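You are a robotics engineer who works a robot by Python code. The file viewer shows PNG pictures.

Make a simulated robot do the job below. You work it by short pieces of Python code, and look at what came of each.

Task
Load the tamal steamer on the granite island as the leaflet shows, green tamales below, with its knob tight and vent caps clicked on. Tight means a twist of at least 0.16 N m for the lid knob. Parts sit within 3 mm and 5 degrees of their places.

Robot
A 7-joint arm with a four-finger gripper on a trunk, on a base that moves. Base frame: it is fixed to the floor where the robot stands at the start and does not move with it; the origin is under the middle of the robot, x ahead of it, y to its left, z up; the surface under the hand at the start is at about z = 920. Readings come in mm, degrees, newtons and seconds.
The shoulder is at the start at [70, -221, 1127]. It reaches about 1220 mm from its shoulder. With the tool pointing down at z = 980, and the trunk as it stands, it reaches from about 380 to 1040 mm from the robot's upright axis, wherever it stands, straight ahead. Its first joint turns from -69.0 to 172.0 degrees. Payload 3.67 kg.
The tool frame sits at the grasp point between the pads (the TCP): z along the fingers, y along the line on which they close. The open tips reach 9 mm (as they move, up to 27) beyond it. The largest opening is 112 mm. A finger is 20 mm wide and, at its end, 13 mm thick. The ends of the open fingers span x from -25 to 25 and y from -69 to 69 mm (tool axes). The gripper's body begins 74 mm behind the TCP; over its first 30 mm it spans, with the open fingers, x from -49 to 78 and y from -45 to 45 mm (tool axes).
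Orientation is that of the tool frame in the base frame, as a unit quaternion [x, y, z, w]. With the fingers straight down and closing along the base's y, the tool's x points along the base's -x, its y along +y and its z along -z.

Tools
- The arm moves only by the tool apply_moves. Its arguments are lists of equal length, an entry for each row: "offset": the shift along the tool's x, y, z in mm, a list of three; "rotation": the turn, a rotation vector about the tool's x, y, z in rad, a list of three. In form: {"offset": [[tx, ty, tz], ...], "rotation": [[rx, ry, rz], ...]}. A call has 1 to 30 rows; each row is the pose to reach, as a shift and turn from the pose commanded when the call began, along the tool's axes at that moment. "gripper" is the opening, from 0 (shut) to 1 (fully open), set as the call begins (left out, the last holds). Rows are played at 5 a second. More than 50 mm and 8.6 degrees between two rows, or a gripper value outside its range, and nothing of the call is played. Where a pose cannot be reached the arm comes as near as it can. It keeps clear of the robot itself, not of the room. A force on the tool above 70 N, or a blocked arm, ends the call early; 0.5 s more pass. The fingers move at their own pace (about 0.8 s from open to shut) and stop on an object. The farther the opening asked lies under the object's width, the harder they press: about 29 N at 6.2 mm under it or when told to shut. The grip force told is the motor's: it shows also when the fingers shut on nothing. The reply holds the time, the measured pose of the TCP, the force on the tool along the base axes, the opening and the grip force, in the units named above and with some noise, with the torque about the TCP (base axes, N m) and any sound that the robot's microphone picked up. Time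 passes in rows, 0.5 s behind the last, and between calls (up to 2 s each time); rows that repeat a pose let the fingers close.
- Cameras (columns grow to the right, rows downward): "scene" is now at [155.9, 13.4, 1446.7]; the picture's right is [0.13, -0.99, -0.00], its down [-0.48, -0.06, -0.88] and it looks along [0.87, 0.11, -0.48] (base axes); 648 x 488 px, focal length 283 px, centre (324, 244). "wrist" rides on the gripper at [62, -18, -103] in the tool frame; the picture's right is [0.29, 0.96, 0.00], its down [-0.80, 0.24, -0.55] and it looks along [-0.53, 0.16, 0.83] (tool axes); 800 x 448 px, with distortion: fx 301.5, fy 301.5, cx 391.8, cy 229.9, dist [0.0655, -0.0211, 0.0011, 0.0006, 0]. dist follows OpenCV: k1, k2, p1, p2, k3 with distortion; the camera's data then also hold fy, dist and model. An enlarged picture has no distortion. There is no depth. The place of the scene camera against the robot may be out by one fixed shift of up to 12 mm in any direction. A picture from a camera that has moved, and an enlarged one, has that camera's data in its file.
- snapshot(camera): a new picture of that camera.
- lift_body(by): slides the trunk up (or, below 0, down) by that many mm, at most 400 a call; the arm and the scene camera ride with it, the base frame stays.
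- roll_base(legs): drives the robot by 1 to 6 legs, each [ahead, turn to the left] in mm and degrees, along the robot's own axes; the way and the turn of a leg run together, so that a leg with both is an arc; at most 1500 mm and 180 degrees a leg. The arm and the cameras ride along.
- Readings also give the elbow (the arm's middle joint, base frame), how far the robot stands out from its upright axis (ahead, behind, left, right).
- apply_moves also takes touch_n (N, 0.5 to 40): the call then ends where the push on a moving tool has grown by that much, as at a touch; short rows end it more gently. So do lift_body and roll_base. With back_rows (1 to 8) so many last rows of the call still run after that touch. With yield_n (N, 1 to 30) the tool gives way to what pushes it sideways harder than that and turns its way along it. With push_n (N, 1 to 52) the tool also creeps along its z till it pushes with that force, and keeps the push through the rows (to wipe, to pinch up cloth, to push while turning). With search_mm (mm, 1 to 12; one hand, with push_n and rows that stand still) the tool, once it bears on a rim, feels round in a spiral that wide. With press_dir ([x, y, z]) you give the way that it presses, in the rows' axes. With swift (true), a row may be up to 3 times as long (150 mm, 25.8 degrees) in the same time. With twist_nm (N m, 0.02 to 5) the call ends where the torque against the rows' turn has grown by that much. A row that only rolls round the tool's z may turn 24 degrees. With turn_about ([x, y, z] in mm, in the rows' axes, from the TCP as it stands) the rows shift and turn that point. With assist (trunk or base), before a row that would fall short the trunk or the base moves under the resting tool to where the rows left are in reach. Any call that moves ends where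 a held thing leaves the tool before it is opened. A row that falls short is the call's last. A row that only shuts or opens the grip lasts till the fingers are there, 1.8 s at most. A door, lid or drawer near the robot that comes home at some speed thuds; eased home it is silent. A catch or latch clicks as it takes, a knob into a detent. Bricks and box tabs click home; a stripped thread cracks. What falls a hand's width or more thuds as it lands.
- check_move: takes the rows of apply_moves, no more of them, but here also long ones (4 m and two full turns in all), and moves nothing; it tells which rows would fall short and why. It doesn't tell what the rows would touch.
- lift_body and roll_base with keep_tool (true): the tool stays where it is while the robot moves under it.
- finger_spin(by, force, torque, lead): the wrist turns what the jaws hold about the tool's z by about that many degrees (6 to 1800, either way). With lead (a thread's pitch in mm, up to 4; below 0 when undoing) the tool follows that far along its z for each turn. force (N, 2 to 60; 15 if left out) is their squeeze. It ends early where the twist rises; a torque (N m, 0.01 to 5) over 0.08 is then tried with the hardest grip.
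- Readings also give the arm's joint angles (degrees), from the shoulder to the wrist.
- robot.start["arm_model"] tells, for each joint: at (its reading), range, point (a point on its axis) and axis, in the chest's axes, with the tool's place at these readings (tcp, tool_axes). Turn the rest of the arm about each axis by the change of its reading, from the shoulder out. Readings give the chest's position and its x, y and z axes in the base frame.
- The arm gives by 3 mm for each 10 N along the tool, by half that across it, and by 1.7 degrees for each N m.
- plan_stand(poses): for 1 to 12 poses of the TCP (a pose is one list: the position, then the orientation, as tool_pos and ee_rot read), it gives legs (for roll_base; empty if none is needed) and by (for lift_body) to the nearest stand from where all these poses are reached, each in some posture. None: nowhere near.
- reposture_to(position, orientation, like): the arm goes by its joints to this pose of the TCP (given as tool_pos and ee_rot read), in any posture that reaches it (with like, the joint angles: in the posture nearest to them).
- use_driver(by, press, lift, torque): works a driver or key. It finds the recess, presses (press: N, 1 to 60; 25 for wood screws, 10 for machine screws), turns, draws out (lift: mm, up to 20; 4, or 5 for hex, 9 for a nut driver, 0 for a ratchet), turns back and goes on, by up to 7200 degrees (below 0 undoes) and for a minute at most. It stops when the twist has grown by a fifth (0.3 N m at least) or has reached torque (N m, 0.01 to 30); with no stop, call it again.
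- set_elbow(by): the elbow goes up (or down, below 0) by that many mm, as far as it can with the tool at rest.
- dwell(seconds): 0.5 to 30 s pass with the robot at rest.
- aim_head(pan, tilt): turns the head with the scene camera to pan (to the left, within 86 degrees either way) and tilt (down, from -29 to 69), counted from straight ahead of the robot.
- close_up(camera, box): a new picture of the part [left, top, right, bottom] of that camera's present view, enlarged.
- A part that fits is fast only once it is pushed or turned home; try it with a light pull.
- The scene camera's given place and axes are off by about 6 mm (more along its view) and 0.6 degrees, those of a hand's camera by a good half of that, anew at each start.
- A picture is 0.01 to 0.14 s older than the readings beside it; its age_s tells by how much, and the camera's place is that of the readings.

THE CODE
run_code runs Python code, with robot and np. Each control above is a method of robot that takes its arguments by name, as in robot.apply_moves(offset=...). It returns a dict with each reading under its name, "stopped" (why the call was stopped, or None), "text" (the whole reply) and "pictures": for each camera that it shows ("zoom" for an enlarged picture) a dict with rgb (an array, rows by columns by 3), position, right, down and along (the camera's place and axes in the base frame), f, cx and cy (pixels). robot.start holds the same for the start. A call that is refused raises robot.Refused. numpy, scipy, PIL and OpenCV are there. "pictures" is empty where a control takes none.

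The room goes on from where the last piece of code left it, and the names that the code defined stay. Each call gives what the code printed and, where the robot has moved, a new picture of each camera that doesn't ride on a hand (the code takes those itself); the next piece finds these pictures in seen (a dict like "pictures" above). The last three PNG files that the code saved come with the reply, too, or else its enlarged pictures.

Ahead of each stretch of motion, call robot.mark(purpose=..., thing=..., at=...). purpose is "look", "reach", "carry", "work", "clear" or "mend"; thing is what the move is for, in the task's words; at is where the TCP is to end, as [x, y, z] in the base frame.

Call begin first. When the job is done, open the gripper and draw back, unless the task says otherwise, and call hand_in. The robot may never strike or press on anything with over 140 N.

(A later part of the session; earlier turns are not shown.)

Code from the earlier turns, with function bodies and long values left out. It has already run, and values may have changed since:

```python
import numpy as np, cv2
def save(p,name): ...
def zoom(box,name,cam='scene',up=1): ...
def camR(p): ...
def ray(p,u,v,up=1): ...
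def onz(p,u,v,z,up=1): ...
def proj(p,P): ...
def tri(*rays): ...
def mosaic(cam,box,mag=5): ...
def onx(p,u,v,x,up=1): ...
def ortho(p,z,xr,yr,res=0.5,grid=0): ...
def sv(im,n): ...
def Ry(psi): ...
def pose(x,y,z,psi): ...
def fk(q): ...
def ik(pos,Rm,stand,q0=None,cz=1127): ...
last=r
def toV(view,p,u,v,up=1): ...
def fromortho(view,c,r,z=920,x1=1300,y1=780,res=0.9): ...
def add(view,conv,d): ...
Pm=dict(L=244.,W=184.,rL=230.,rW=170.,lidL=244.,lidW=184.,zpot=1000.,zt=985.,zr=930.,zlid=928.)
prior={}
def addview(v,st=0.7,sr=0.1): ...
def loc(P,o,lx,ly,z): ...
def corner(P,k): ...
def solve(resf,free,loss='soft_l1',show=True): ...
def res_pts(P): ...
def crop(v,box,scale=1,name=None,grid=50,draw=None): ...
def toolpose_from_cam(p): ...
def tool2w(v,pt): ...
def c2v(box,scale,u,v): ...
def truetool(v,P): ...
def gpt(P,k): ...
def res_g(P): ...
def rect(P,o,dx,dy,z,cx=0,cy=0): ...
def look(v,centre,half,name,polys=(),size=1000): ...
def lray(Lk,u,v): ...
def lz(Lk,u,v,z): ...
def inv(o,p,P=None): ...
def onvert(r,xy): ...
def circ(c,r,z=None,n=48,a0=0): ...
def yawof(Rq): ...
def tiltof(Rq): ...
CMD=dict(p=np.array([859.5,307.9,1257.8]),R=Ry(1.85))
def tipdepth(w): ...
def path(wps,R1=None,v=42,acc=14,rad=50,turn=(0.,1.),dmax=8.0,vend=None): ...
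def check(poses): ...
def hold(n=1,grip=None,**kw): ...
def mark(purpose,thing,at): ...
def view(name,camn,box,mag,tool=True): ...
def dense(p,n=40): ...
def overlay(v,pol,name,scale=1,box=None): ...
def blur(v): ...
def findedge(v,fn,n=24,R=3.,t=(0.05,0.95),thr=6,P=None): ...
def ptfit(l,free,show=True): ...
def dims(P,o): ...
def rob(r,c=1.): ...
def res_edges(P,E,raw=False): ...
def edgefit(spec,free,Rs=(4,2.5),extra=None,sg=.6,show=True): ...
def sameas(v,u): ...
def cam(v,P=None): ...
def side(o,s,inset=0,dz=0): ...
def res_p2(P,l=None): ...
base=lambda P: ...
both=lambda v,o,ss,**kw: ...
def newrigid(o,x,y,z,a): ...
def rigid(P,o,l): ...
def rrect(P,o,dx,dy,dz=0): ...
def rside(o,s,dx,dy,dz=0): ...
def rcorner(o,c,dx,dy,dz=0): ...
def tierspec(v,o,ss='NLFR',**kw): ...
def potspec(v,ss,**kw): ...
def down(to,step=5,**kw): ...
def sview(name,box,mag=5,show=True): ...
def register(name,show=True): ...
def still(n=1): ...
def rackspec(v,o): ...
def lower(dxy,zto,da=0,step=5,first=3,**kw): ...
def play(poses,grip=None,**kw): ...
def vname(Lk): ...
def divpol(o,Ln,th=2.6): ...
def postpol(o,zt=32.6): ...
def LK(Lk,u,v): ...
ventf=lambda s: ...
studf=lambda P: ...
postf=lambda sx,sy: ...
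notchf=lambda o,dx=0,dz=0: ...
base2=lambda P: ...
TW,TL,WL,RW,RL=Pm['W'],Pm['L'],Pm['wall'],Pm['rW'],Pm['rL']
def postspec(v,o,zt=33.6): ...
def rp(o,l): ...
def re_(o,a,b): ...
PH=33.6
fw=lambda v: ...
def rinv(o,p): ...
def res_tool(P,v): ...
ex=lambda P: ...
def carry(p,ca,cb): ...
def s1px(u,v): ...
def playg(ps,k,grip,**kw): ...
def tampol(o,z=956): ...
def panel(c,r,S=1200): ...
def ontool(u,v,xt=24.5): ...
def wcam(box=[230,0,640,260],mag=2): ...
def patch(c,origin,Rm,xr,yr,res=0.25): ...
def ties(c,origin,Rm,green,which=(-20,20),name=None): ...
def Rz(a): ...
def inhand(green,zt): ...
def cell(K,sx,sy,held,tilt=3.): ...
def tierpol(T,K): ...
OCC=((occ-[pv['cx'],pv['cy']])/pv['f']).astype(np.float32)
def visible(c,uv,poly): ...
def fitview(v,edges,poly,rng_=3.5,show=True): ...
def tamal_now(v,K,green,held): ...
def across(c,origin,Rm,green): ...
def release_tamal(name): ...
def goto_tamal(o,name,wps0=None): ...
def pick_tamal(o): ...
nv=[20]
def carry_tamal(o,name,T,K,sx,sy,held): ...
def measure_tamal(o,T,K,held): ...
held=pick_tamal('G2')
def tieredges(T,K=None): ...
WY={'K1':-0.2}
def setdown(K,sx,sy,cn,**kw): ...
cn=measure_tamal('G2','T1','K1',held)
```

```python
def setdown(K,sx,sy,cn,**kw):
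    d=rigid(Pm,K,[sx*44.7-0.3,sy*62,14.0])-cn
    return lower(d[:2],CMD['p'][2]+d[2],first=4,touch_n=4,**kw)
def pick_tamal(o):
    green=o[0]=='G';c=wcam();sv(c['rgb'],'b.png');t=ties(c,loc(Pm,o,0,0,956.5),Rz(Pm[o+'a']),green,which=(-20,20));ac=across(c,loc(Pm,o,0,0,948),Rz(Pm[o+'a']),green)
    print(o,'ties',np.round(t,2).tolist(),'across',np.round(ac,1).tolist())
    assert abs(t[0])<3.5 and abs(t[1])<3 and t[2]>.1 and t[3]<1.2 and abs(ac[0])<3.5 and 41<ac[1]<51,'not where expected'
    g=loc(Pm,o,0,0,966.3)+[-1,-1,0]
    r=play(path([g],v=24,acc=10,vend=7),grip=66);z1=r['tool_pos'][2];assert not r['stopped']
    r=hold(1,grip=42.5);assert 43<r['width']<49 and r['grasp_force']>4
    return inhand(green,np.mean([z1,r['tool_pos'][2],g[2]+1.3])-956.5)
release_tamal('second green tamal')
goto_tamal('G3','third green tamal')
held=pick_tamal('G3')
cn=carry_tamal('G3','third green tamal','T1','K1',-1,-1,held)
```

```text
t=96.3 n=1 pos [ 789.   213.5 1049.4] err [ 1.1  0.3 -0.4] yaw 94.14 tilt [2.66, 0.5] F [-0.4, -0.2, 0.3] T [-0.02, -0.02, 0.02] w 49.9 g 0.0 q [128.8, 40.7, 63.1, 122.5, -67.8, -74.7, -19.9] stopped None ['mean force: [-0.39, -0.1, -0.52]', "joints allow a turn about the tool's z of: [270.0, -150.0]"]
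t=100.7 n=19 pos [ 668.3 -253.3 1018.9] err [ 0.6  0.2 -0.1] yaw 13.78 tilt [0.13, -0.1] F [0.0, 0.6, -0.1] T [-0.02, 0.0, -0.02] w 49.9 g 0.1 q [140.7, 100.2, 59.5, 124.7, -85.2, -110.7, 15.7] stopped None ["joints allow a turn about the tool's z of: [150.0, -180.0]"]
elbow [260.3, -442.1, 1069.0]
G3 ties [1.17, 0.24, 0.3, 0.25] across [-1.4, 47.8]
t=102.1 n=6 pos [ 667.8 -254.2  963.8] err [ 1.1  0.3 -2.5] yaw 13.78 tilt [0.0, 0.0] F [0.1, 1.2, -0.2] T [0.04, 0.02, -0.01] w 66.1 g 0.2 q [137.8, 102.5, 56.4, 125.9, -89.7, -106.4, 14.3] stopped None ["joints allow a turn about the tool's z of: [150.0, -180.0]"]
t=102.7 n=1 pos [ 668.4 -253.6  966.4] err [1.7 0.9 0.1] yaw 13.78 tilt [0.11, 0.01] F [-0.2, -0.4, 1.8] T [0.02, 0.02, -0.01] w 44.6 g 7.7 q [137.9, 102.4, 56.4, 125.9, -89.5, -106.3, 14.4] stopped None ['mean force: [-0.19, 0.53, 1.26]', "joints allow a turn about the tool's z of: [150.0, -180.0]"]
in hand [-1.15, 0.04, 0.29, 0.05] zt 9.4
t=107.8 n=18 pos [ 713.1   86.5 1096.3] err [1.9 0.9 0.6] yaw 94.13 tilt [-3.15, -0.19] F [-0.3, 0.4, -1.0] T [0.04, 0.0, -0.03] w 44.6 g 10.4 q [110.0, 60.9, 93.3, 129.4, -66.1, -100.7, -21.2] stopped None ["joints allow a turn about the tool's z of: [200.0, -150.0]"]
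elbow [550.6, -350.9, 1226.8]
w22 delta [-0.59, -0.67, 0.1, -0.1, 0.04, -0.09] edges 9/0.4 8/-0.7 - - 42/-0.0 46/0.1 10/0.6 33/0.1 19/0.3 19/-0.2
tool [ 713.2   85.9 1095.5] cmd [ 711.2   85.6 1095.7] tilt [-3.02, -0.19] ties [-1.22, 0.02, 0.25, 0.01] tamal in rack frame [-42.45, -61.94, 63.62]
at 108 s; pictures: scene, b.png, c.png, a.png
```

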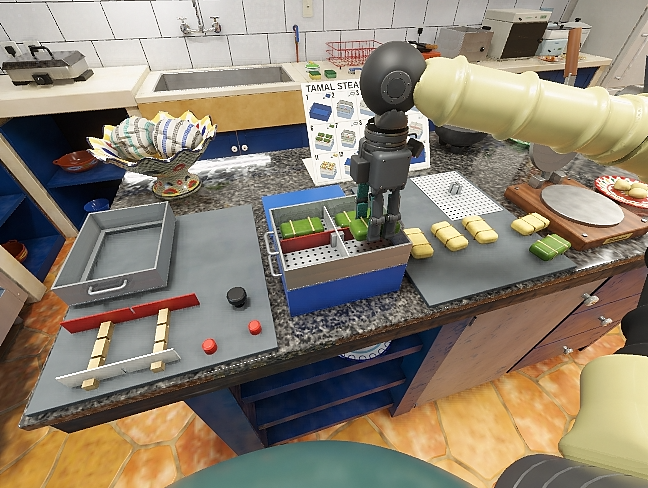

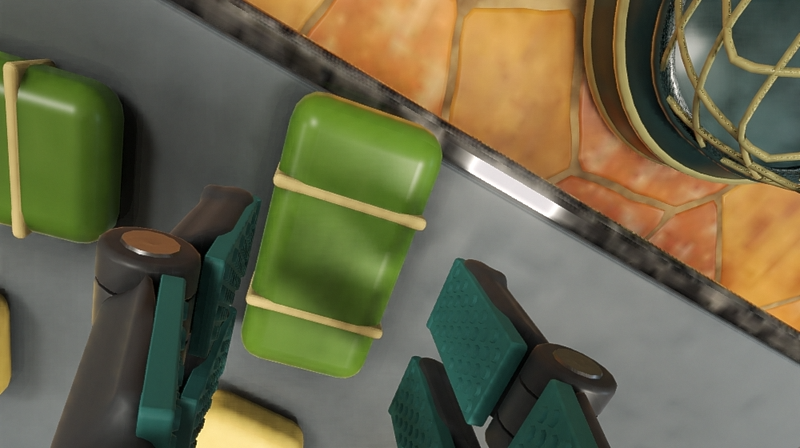

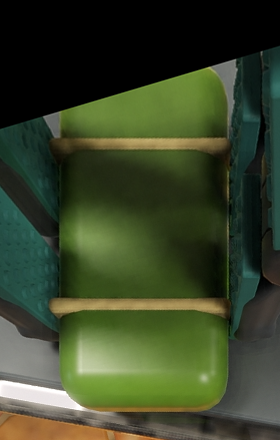

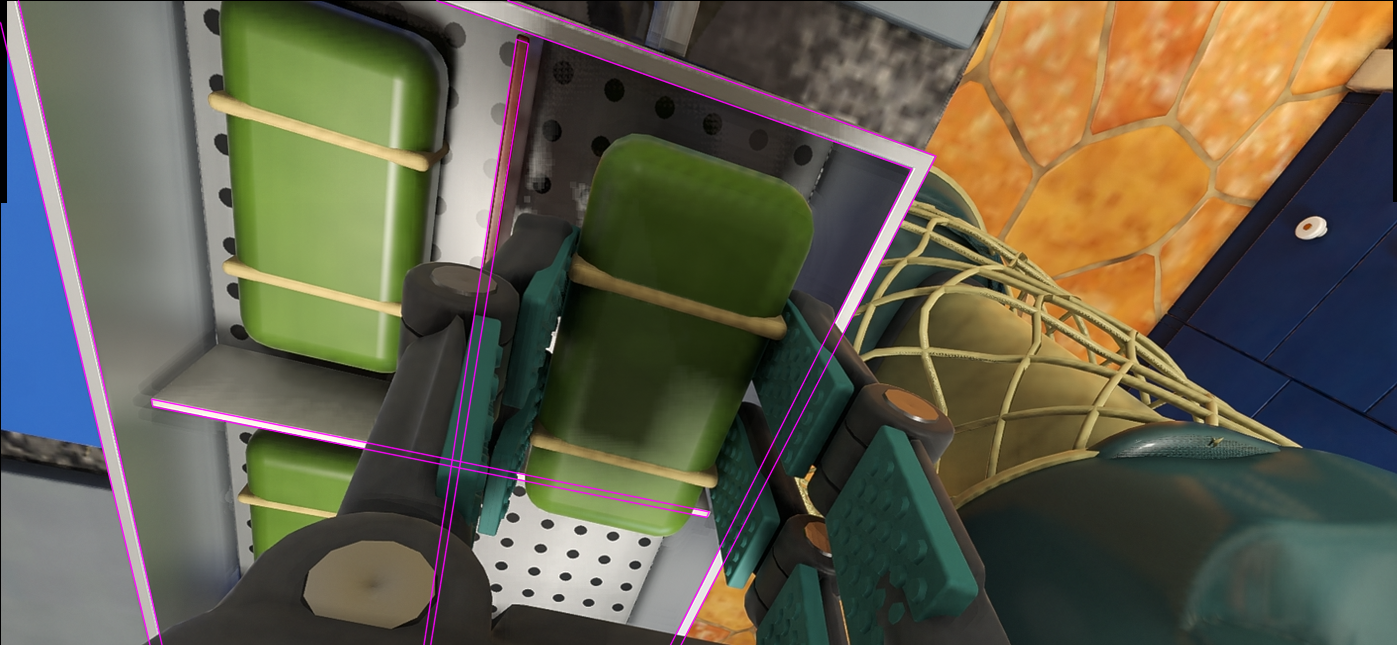

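```python
def placed(v,K,sx,sy,green,which=(-20,20)):
    c=cam(v);o=rigid(Pm,K,[sx*45,sy*62,27]);M=Rz(Pm[K+'a']+90);t=ties(c,o,M,green,which=which)
    im,xs,ys=patch(c,o,M,(-55,55),(-35,35));return t,np.ascontiguousarray(im[::-1,::-1]).astype(np.uint8)
t,im=placed('w22','K1',1,-1,True);print(t);cv2.line(im,(140,0),(140,440),(255,0,255));cv2.line(im,(0,220),(280,220),(255,0,255));sv(cv2.resize(im,None,fx=2,fy=2),'b.png')
setdown('K1',-1,-1,cn)
cn=measure_tamal('G3','T1','K1',held)
```

```text
(np.float64(0.530612070236109), np.float64(-0.07867029512329504), np.float64(0.22659742534160615), np.float64(0.05083535468777889))
t=110.8 n=11 pos [ 709.9   86.3 1046.5] err [1.3 0.9 0.4] yaw 94.14 tilt [-3.07, -0.27] F [1.6, -0.4, 2.2] T [0.01, -0.05, -0.06] w 44.6 g 10.4 q [107.7, 62.0, 89.9, 132.0, -70.5, -97.0, -21.1] stopped stopped in row 11: the force on the tool changed by as much as was asked; the commanded pose now lies on the row's line, as far along as the tool got ["joints allow a turn about the tool's z of: [200.0, -150.0]", "stopped in row 11: the force on the tool changed by as much as was asked; the commanded pose now lies on the row's line, as far along as the tool got"]
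w23 delta [-0.3, -0.82, 0.01, 0.02, 0.06, -0.11] edges 8/-0.2 7/0.2 - - - - 18/-1.4 27/0.1 18/0.4 17/-0.4
tool [ 710.    86.1 1046.7] cmd [ 708.6   85.4 1046.5] tilt [-3.03, -0.32] ties [-1.15, 0.15, 0.26, 0.07] tamal in rack frame [-45.69, -61.45, 14.79]
at 111 s; pictures: scene, b.png, a.png
```

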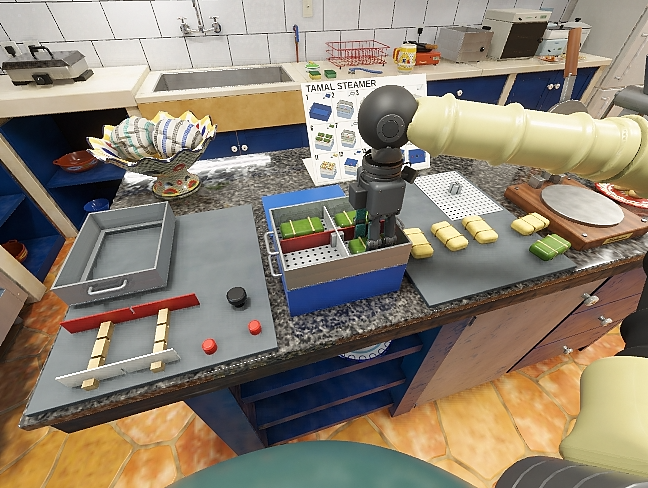

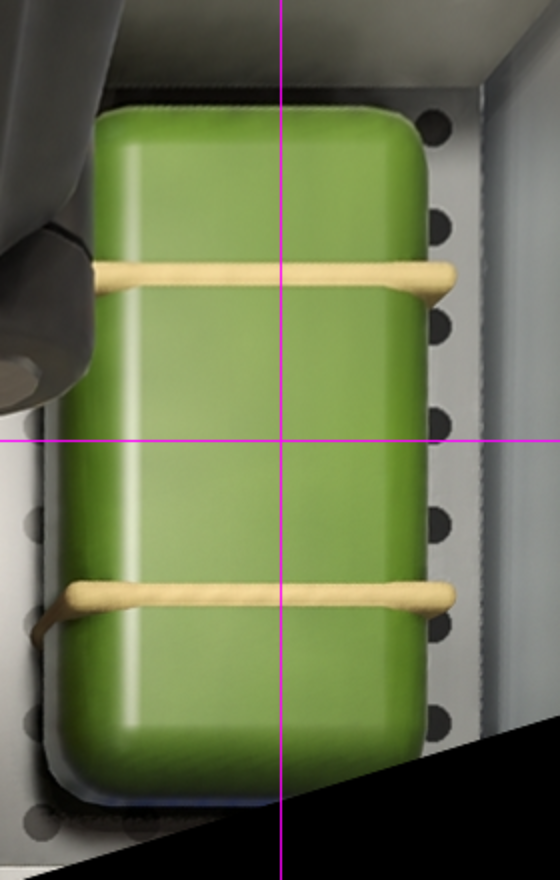

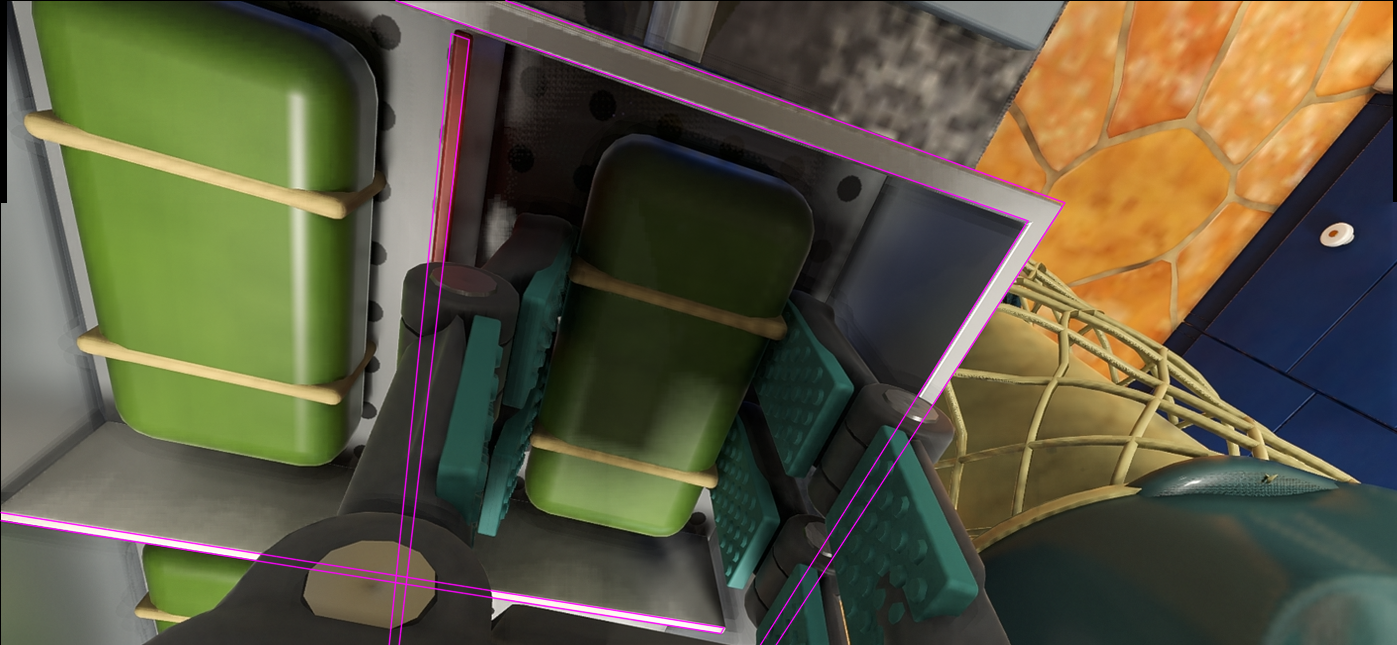

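```python
for a,b in [((216,101),(35,122)),((424,162),(339,208)),((231,267),(87,342))]:
    print(np.round(rinv('K1',tri(ray(cam('w22'),*a),ray(cam('w23'),*b))[0]),1).tolist(),np.round(rinv('K1',onz(cam('w23'),*b,Pm['K1z']+26)),1).tolist())
release_tamal('third green tamal')
goto_tamal('G4','fourth green tamal')
held=pick_tamal('G4')
cn=carry_tamal('G4','fourth green tamal','T1','K1',-1,1,held)
```

```text
[66.3, -81.3, 25.1] [65.7, -81.7, 26.0]
[19.3, -81.7, 26.4] [19.2, -81.3, 26.0]
[65.5, -41.5, 25.9] [65.5, -41.6, 26.0]
t=111.4 n=1 pos [ 709.8   86.1 1046.2] err [ 1.2  0.7 -0.3] yaw 94.14 tilt [-3.07, -0.27] F [-0.6, -0.1, -0.3] T [-0.03, -0.03, 0.01] w 50.4 g 0.1 q [107.7, 62.1, 89.9, 132.0, -70.5, -97.0, -21.1] stopped None ['mean force: [0.58, 0.38, -0.33]', "joints allow a turn about the tool's z of: [200.0, -150.0]"]
t=115.9 n=17 pos [ 694.5 -364.4 1018.9] err [ 2.4  4.1 -0.1] yaw 105.53 tilt [-0.09, 0.07] F [-0.2, -0.4, 0.5] T [0.01, 0.01, -0.01] w 50.4 g 0.0 q [113.2, 99.4, 83.6, 112.4, -87.4, -106.9, -90.2] stopped None ["joints allow a turn about the tool's z of: [260.0, -80.0]"]
elbow [239.8, -444.3, 1105.0]
G4 ties [1.03, -0.03, 0.18, 0.27] across [-1.4, 47.8]
t=118.2 n=6 pos [ 691.9 -366.8  967.5] err [0.8 2.7 1.2] yaw 105.53 tilt [-0.09, 0.07] F [-0.1, -0.6, 0.9] T [0.02, 0.01, 0.03] w 65.5 g 0.0 q [110.2, 101.0, 80.4, 113.6, -89.8, -101.1, -90.9] stopped None ["joints allow a turn about the tool's z of: [260.0, -80.0]"]
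t=118.8 n=1 pos [ 692.9 -366.6  967.6] err [1.8 2.9 1.3] yaw 105.69 tilt [-0.09, 0.07] F [0.8, 1.2, 0.7] T [0.08, 0.04, -0.03] w 44.9 g 10.6 q [110.1, 101.1, 80.2, 113.1, -89.7, -100.7, -91.4] stopped None ['mean force: [-0.31, -0.34, 1.19]', "joints allow a turn about the tool's z of: [260.0, -80.0]"]
in hand [-3.36, 0.03, 0.18, 0.24] zt 11.1
t=124.6 n=21 pos [ 703.6  212.4 1097.3] err [ 1.2  0.9 -0. ] yaw 94.13 tilt [-3.15, -0.19] F [0.2, 0.6, -1.5] T [0.01, 0.01, -0.01] w 44.9 g 10.2 q [107.7, 45.9, 95.4, 128.4, -65.8, -96.6, -7.6] stopped None ["joints allow a turn about the tool's z of: [230.0, -170.0]"]
elbow [648.8, -257.4, 1253.0]
w24 delta [0.81, 0.48, -0.79, -0.03, 0.16, -0.28] edges 17/0.5 16/-1.3 21/0.3 21/-0.3 19/-0.2 20/0.0 - - 18/0.1 22/-0.3
tool [ 704.3  212.1 1097.1] cmd [ 702.4  211.5 1097.3] tilt [-3.07, -0.26] ties [-3.37, 0.04, 0.28, 0.21] tamal in rack frame [-42.62, 62.46, 63.56]
at 125 s; pictures: scene, b.png, c.png, a.png
```

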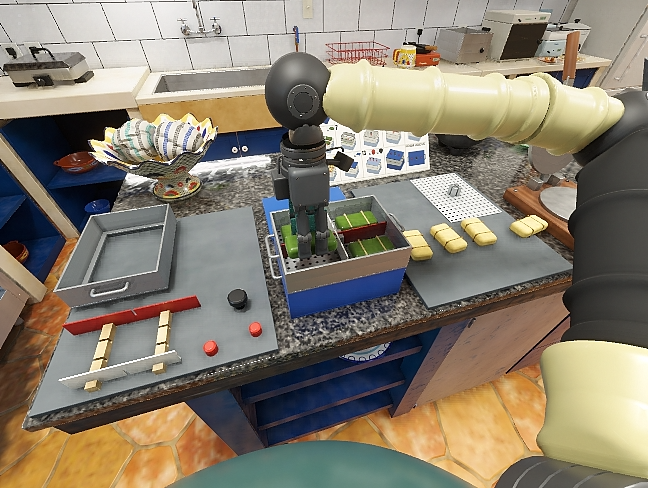

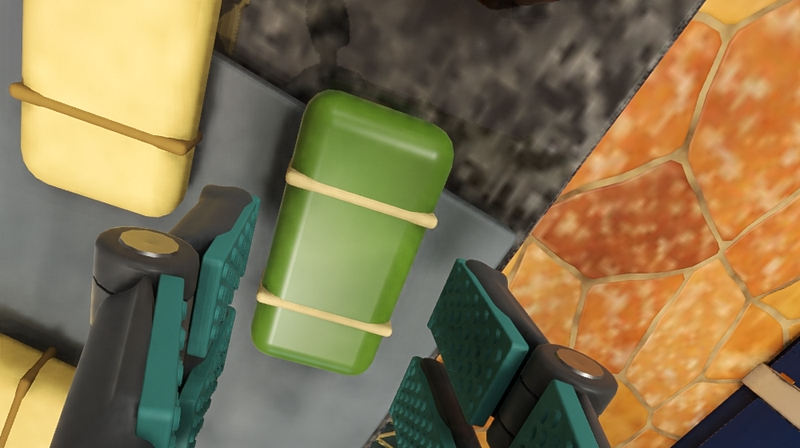

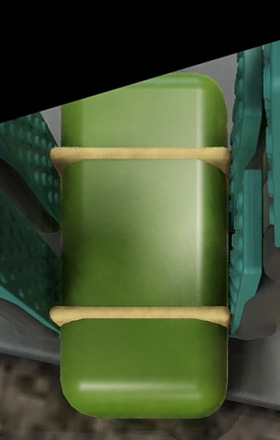

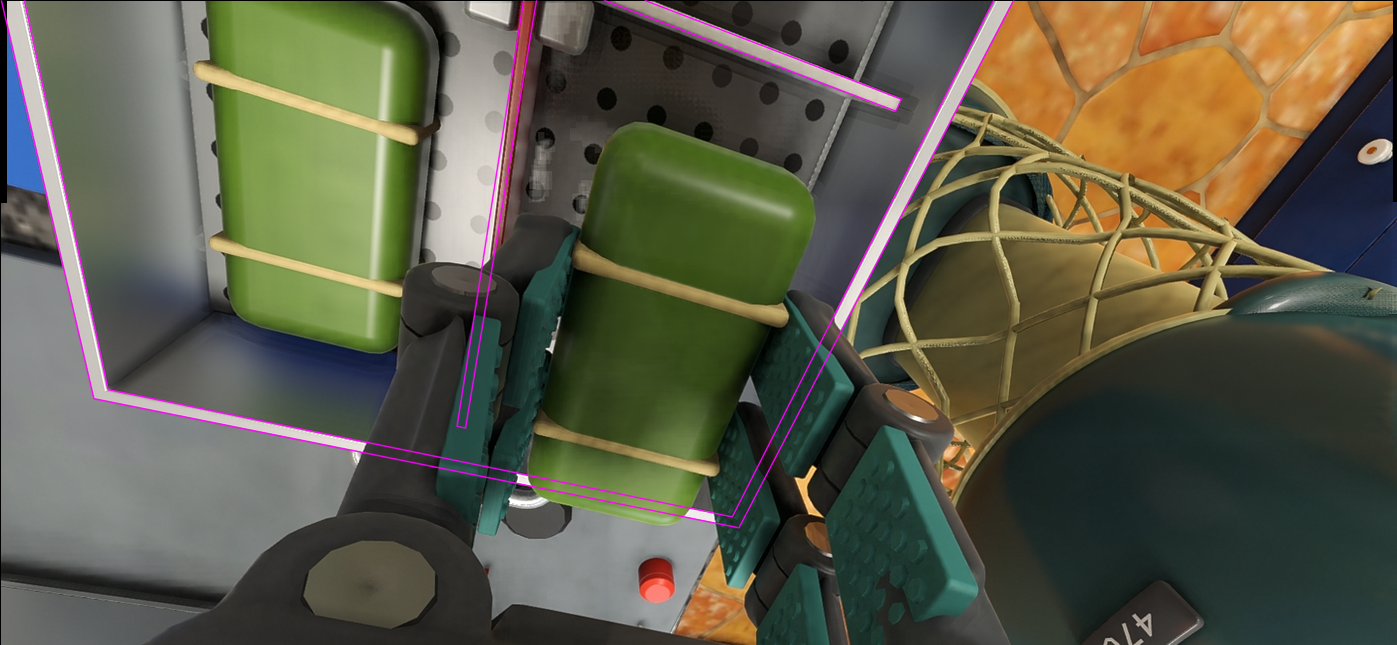

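```python
for uv in [(203,70),(413,137),(217,243)]: print(np.round(rinv('T1',onz(cam('w24'),*uv,Pm['K1z']+26)),1).tolist())
print('rack post',np.round(rinv('T1',np.mean([onz(cam('w21'),*uv,Pm['K1z']+PH) for uv in [(1010,92),(1088,124),(953,190),(1030,217)]],0)),2).tolist())
setdown('K1',-1,1,cn)
cn=measure_tamal('G4','T1','K1',held)
print(last['elbow'])
```

```text
[69.4, 40.0, -24.2]
[23.4, 40.4, -24.2]
[69.6, 80.2, -24.3]
rack post [-0.94, -0.58, -16.6]
t=127.7 n=11 pos [ 701.2  211.6 1050.1] err [1.1 0.7 2.3] yaw 94.05 tilt [-3.08, -0.11] F [-0.6, -0.3, -1.6] T [-0.02, -0.02, -0.01] w 44.9 g 10.4 q [104.3, 46.5, 93.4, 130.8, -70.4, -94.2, -6.9] stopped stopped in row 11: the force on the tool changed by as much as was asked; the commanded pose now lies on the row's line, as far along as the tool got ["joints allow a turn about the tool's z of: [260.0, -170.0]", "stopped in row 11: the force on the tool changed by as much as was asked; the commanded pose now lies on the row's line, as far along as the tool got"]
w25 delta [1.03, -0.96, -0.78, -0.02, 0.08, -0.25] edges 16/-0.1 14/0.2 13/-0.2 15/0.1 - - - - 17/0.7 19/-0.4
tool [ 702.3  211.3 1049.8] cmd [ 700.1  210.9 1050.1] tilt [-3.11, -0.24] ties [-3.36, 0.07, 0.3, 0.2] tamal in rack frame [-44.7, 61.82, 16.21]
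[650.4, -265.0, 1230.4]
at 128 s; pictures: scene, a.png
```

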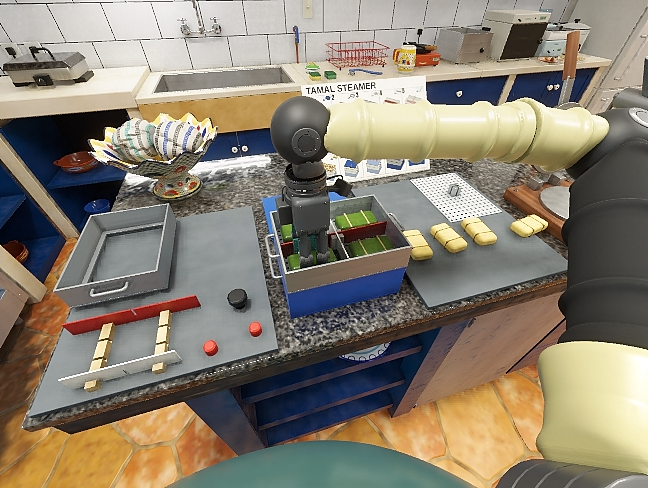

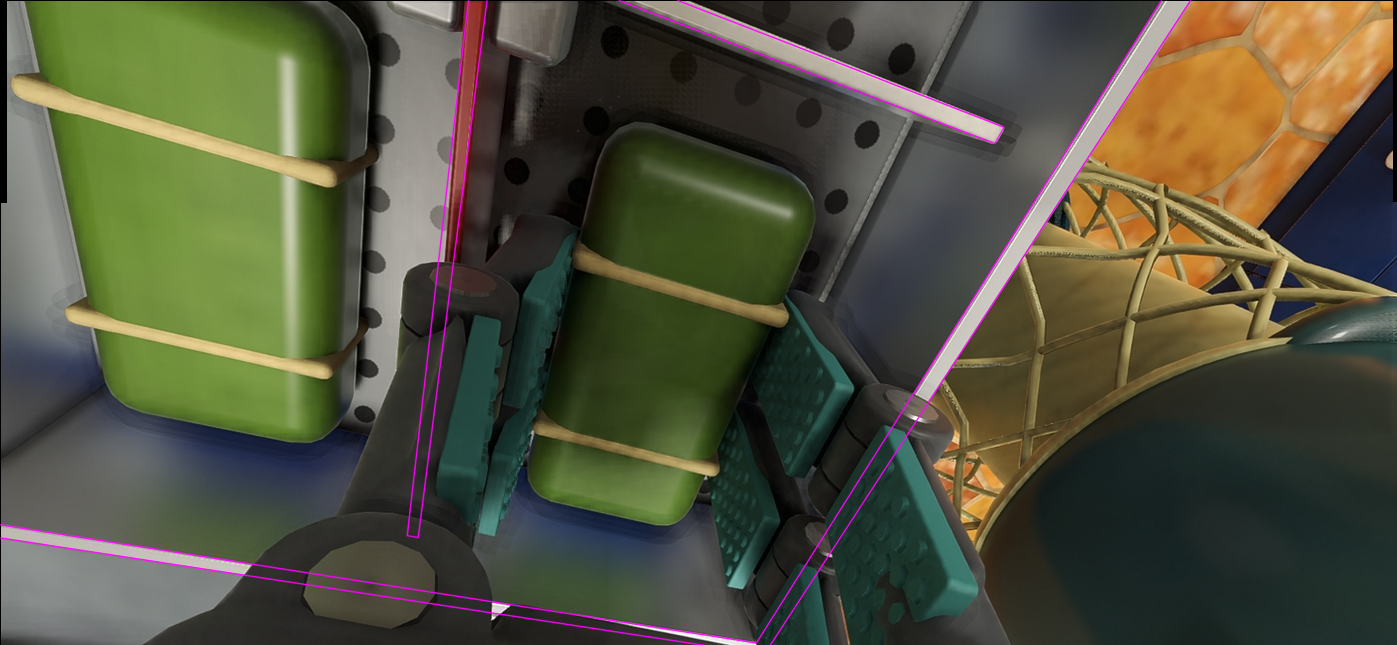

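```python
q=[]
for a,b in [((203,70),(24,86)),((413,137),(331,175)),((217,243),(76,314)),(None,(324,367))]:
    p=rinv('T1',onz(cam('w25'),*b,Pm['K1z']+26));q.append(p)
    print(np.round(rinv('T1',tri(ray(cam('w24'),*a),ray(cam('w25'),*b))[0]),1).tolist() if a else None,np.round(p,1).tolist())
print(np.mean(q,0))
release_tamal('fourth green tamal')
view('w26','wrist',[60,0,780,330],2);fitview('w26',tieredges('T1'),OCC);A=overlay('w26',[],'a.png')
sview('s26',[255,165,425,300],5.9)
def tpol(K,z=26): return [rigid(Pm,K,[[sx*45+a*23.2,sy*62+b*20,z] for a,b in[(-1,-1),(-1,1),(1,1),(1,-1),(-1,-1)]]) for sx in(-1,1) for sy in(-1,1)]
overlay('s26',[rrect(Pm,'T1',TW,TL)]+tpol('K1'),'b.png',scale=1.4);
```

```text
[68.4, 39.4, -22.2] [69.9, 39.9, -24.2]
[24.0, 40.8, -26.4] [23.4, 40.0, -24.2]
[69.0, 79.5, -22.9] [70.1, 80.3, -24.3]
None [24.2, 79.7, -24.3]
[ 46.9  60.  -24.2]
t=128.2 n=1 pos [ 701.2  211.1 1049.9] err [ 1.1  0.2 -0.2] yaw 94.13 tilt [-3.15, -0.19] F [-0.6, -0.8, 0.0] T [-0.03, -0.01, 0.0] w 50.4 g 0.1 q [104.3, 46.6, 93.4, 130.8, -70.4, -94.2, -7.0] stopped None ['mean force: [0.24, 0.24, -0.11]', "joints allow a turn about the tool's z of: [260.0, -170.0]"]
w26 delta [1.82, -0.88, -1.29, 0.07, 0.0, -0.11] edges 16/-0.1 13/0.2 12/-0.1 14/0.1 - - - - 18/0.6 22/-0.5
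s26 n 46 reported [ 0.  -0.3  3.5] moved [0.29, -0.49, 3.35] med res 0.10
at 128 s; pictures: scene, a.png, b.png
```

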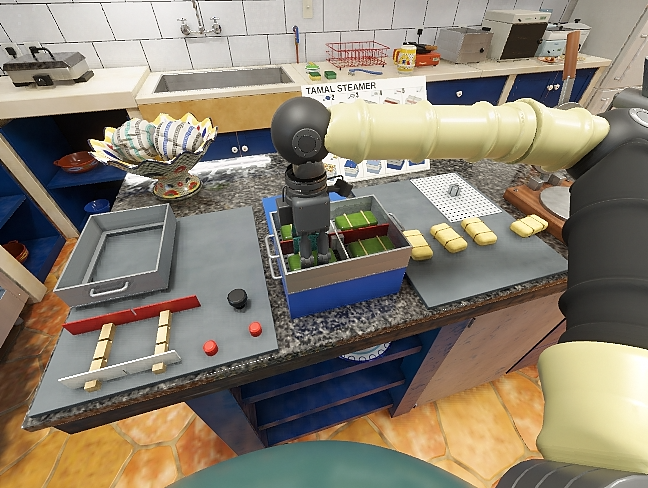

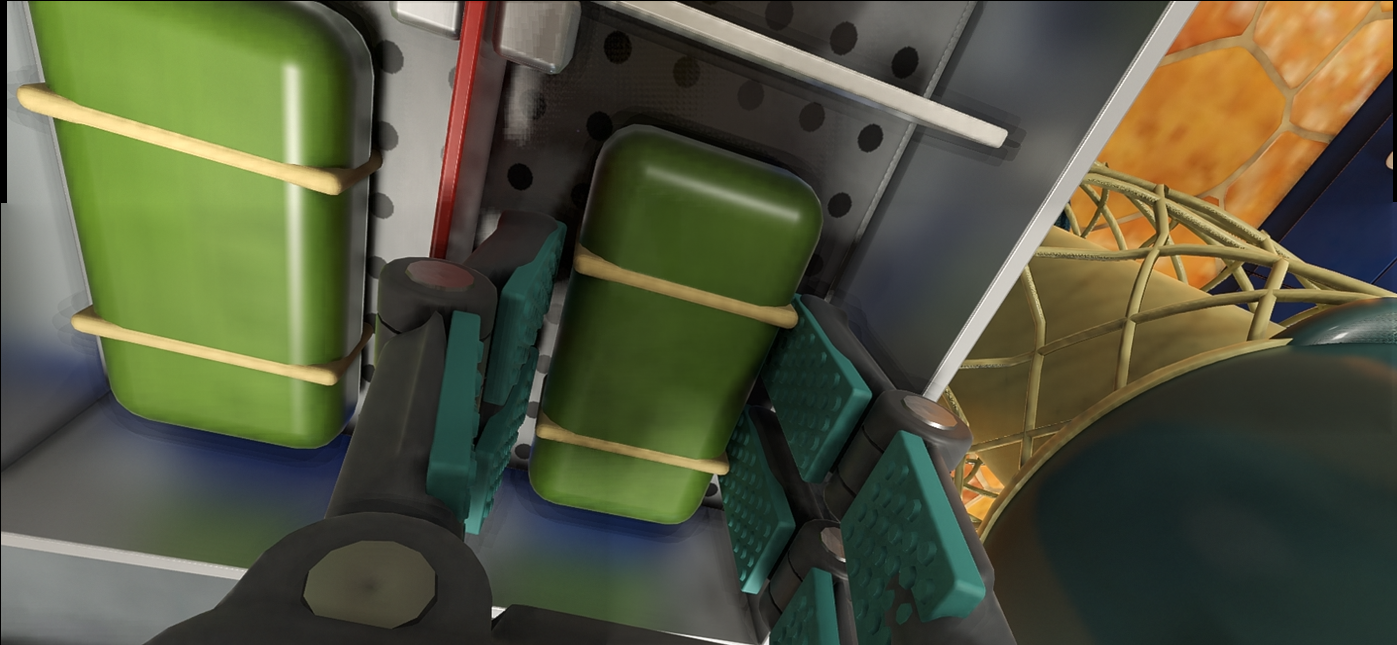

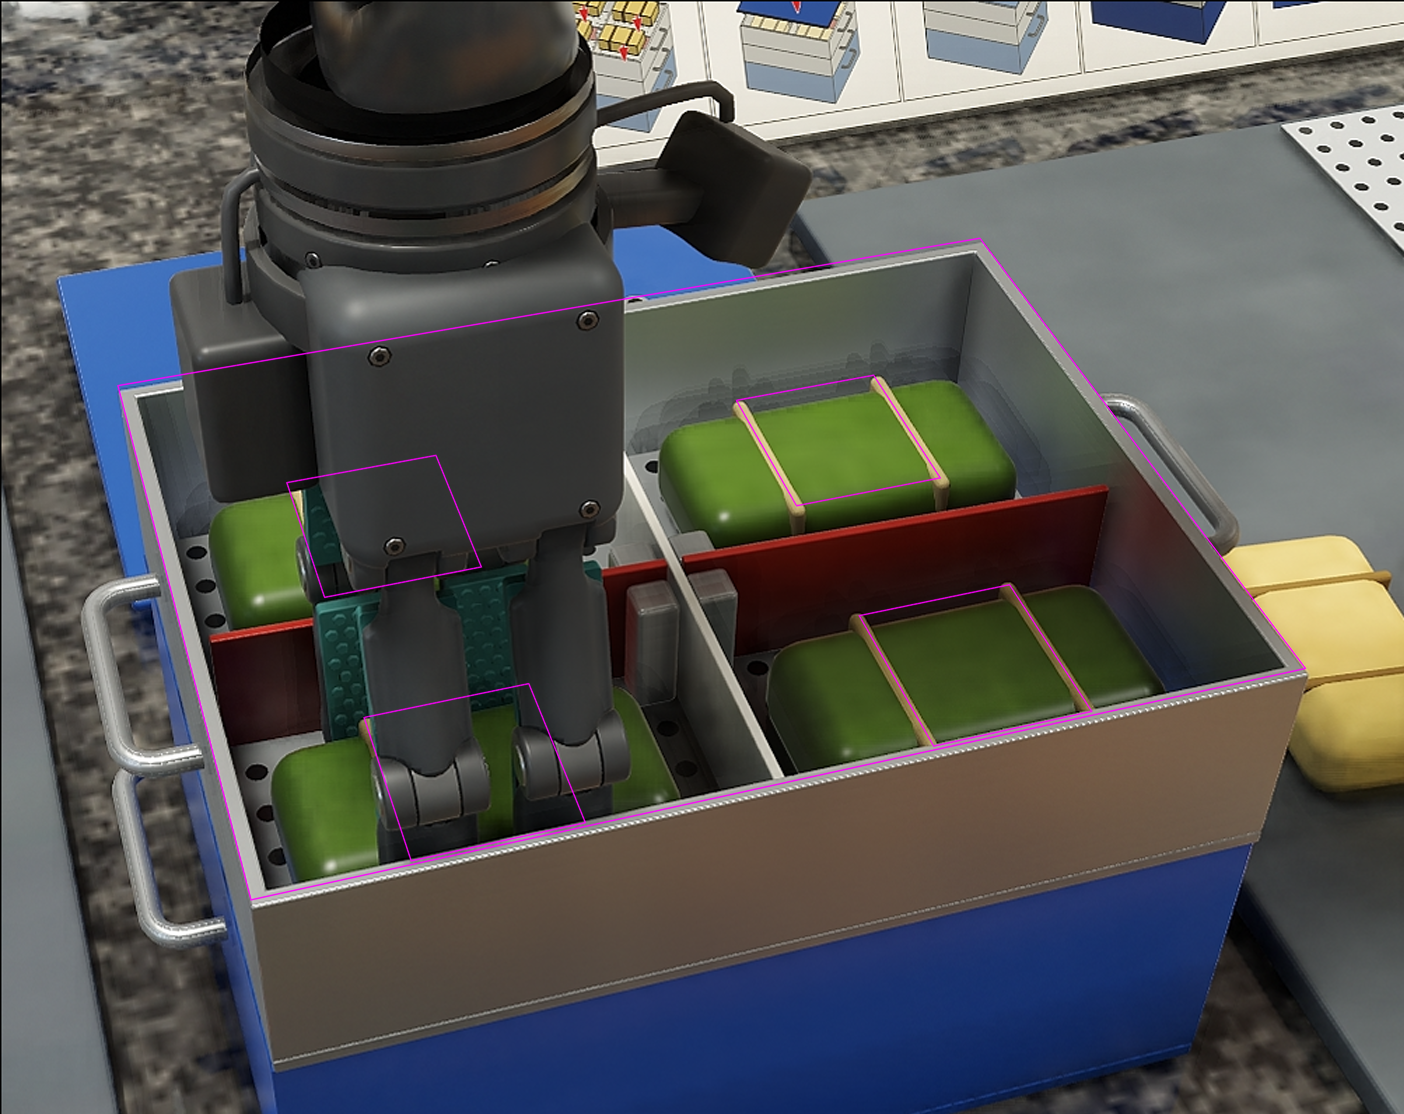

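```python
old={k:Pm[k] for k in Pm if k.startswith('T1')}
fr=newrigid('q',Pm['T1x']-1.5,Pm['T1y'],Pm['T1z'],Pm['T1a']);prior.pop('qz',None)
edgefit(tierspec('s26','q','NLR')+tierspec('s26','q','F',t=(.62,.95)),['qx','qy','qa'],Rs=(2.5,1.5))
print(old)
A=overlay('s26',[],'a.png',scale=4,box=[120,660,330,800])
B=overlay('s16',[],'b.png',scale=4,box=[120,660,330,800])
sview('s27',[275,270,415,325],5.9)
C=overlay('s27',[rect(Pm,'pot',TW,TL,920.5),rect(Pm,'pot',TW,TL,Pm['zpot'])],'c.png',scale=1.7)
```

```text
qx=747.23(0.09)  qy=149.34(0.07)  qa=3.99(0.05)
edges n/med/sd: 24/-0.0/0.1 24/0.1/0.3 24/0.3/0.2 24/-0.0/0.1 23/0.2/0.2 24/0.3/0.1 24/-0.2/0.1 24/0.3/0.1
{'T1x': 749.5507156542886, 'T1y': 149.263115697152, 'T1z': 1059.7152337041766, 'T1a': 4.018659838386295, 'T1u': 0.04839768104434794, 'T1v': 0.00792159298030742}
s27 n 91 reported [ 0.  -0.3  3.5] moved [-0.12, -0.44, 3.5] med res 0.10
at 128 s; pictures: a.png, b.png, c.png
```

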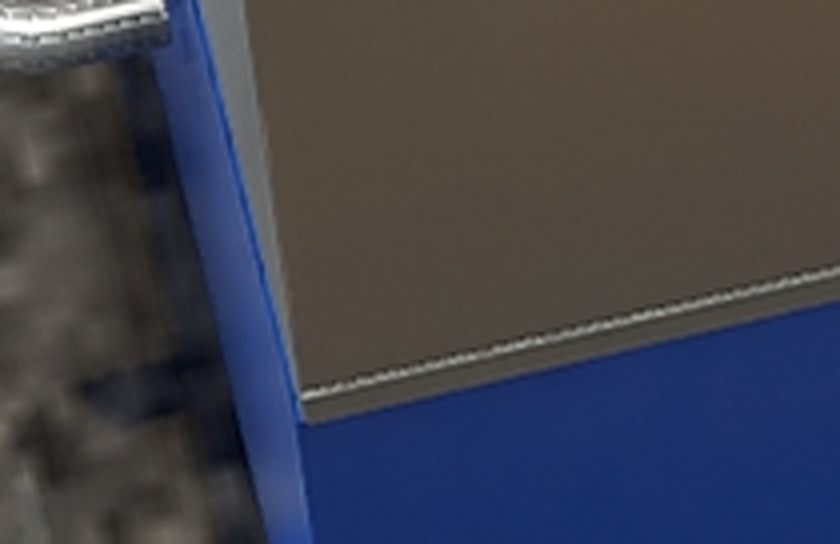

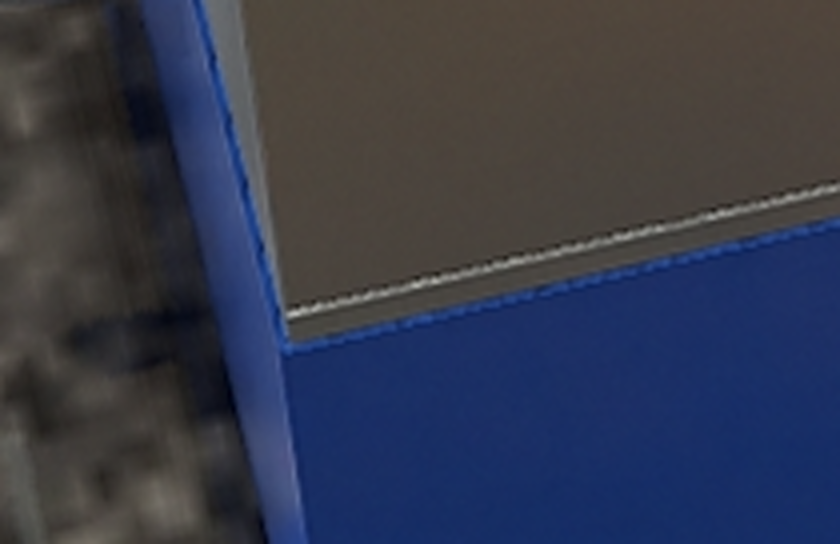

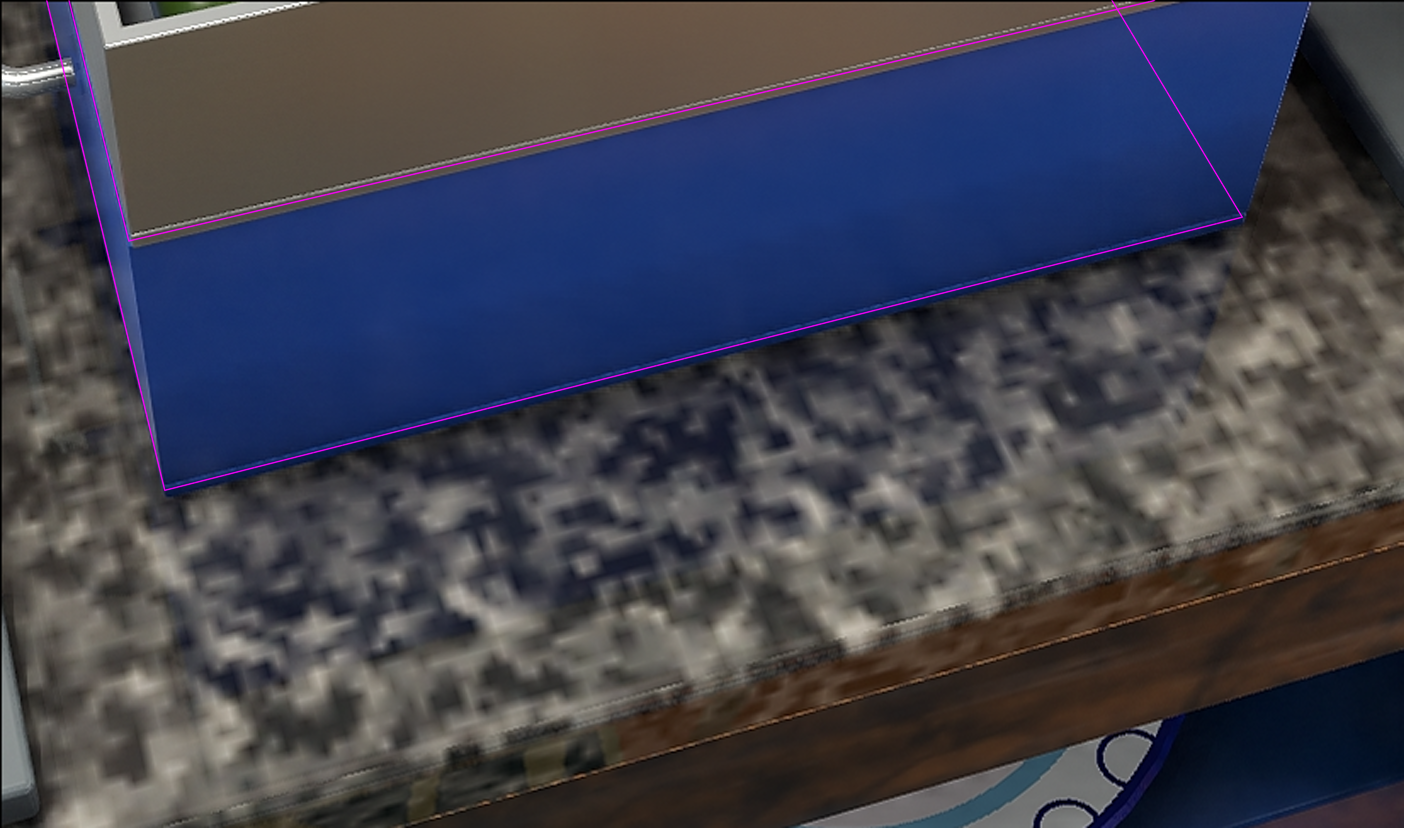

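```python
p0=CMD['p'].copy()
play(path([p0+[0,0,85]],Pm['K1a']+90,v=30,acc=10,turn=(.55,1)))
view('w28','wrist',[0,0,800,330],3)
sview('s28',[255,165,425,325],5.9)
A=overlay('w28',[],'a.png',scale=.65);B=overlay('s28',[],'b.png',scale=1.4)
```

```text
t=129.8 n=6 pos [ 702.4  210.9 1134.5] err [ 2.3  0.  -0.6] yaw 94.21 tilt [-0.34, 0.31] F [-0.9, 0.7, 0.0] T [0.0, 0.01, -0.01] w 50.4 g 0.0 q [110.6, 45.9, 97.5, 127.9, -64.4, -98.0, -7.6] stopped None ["joints allow a turn about the tool's z of: [220.0, -170.0]"]
s28 n 72 reported [-0.1 -0.3  3. ] moved [0.0, -0.62, 3.12] med res 0.09
at 130 s; pictures: scene, a.png, b.png
```

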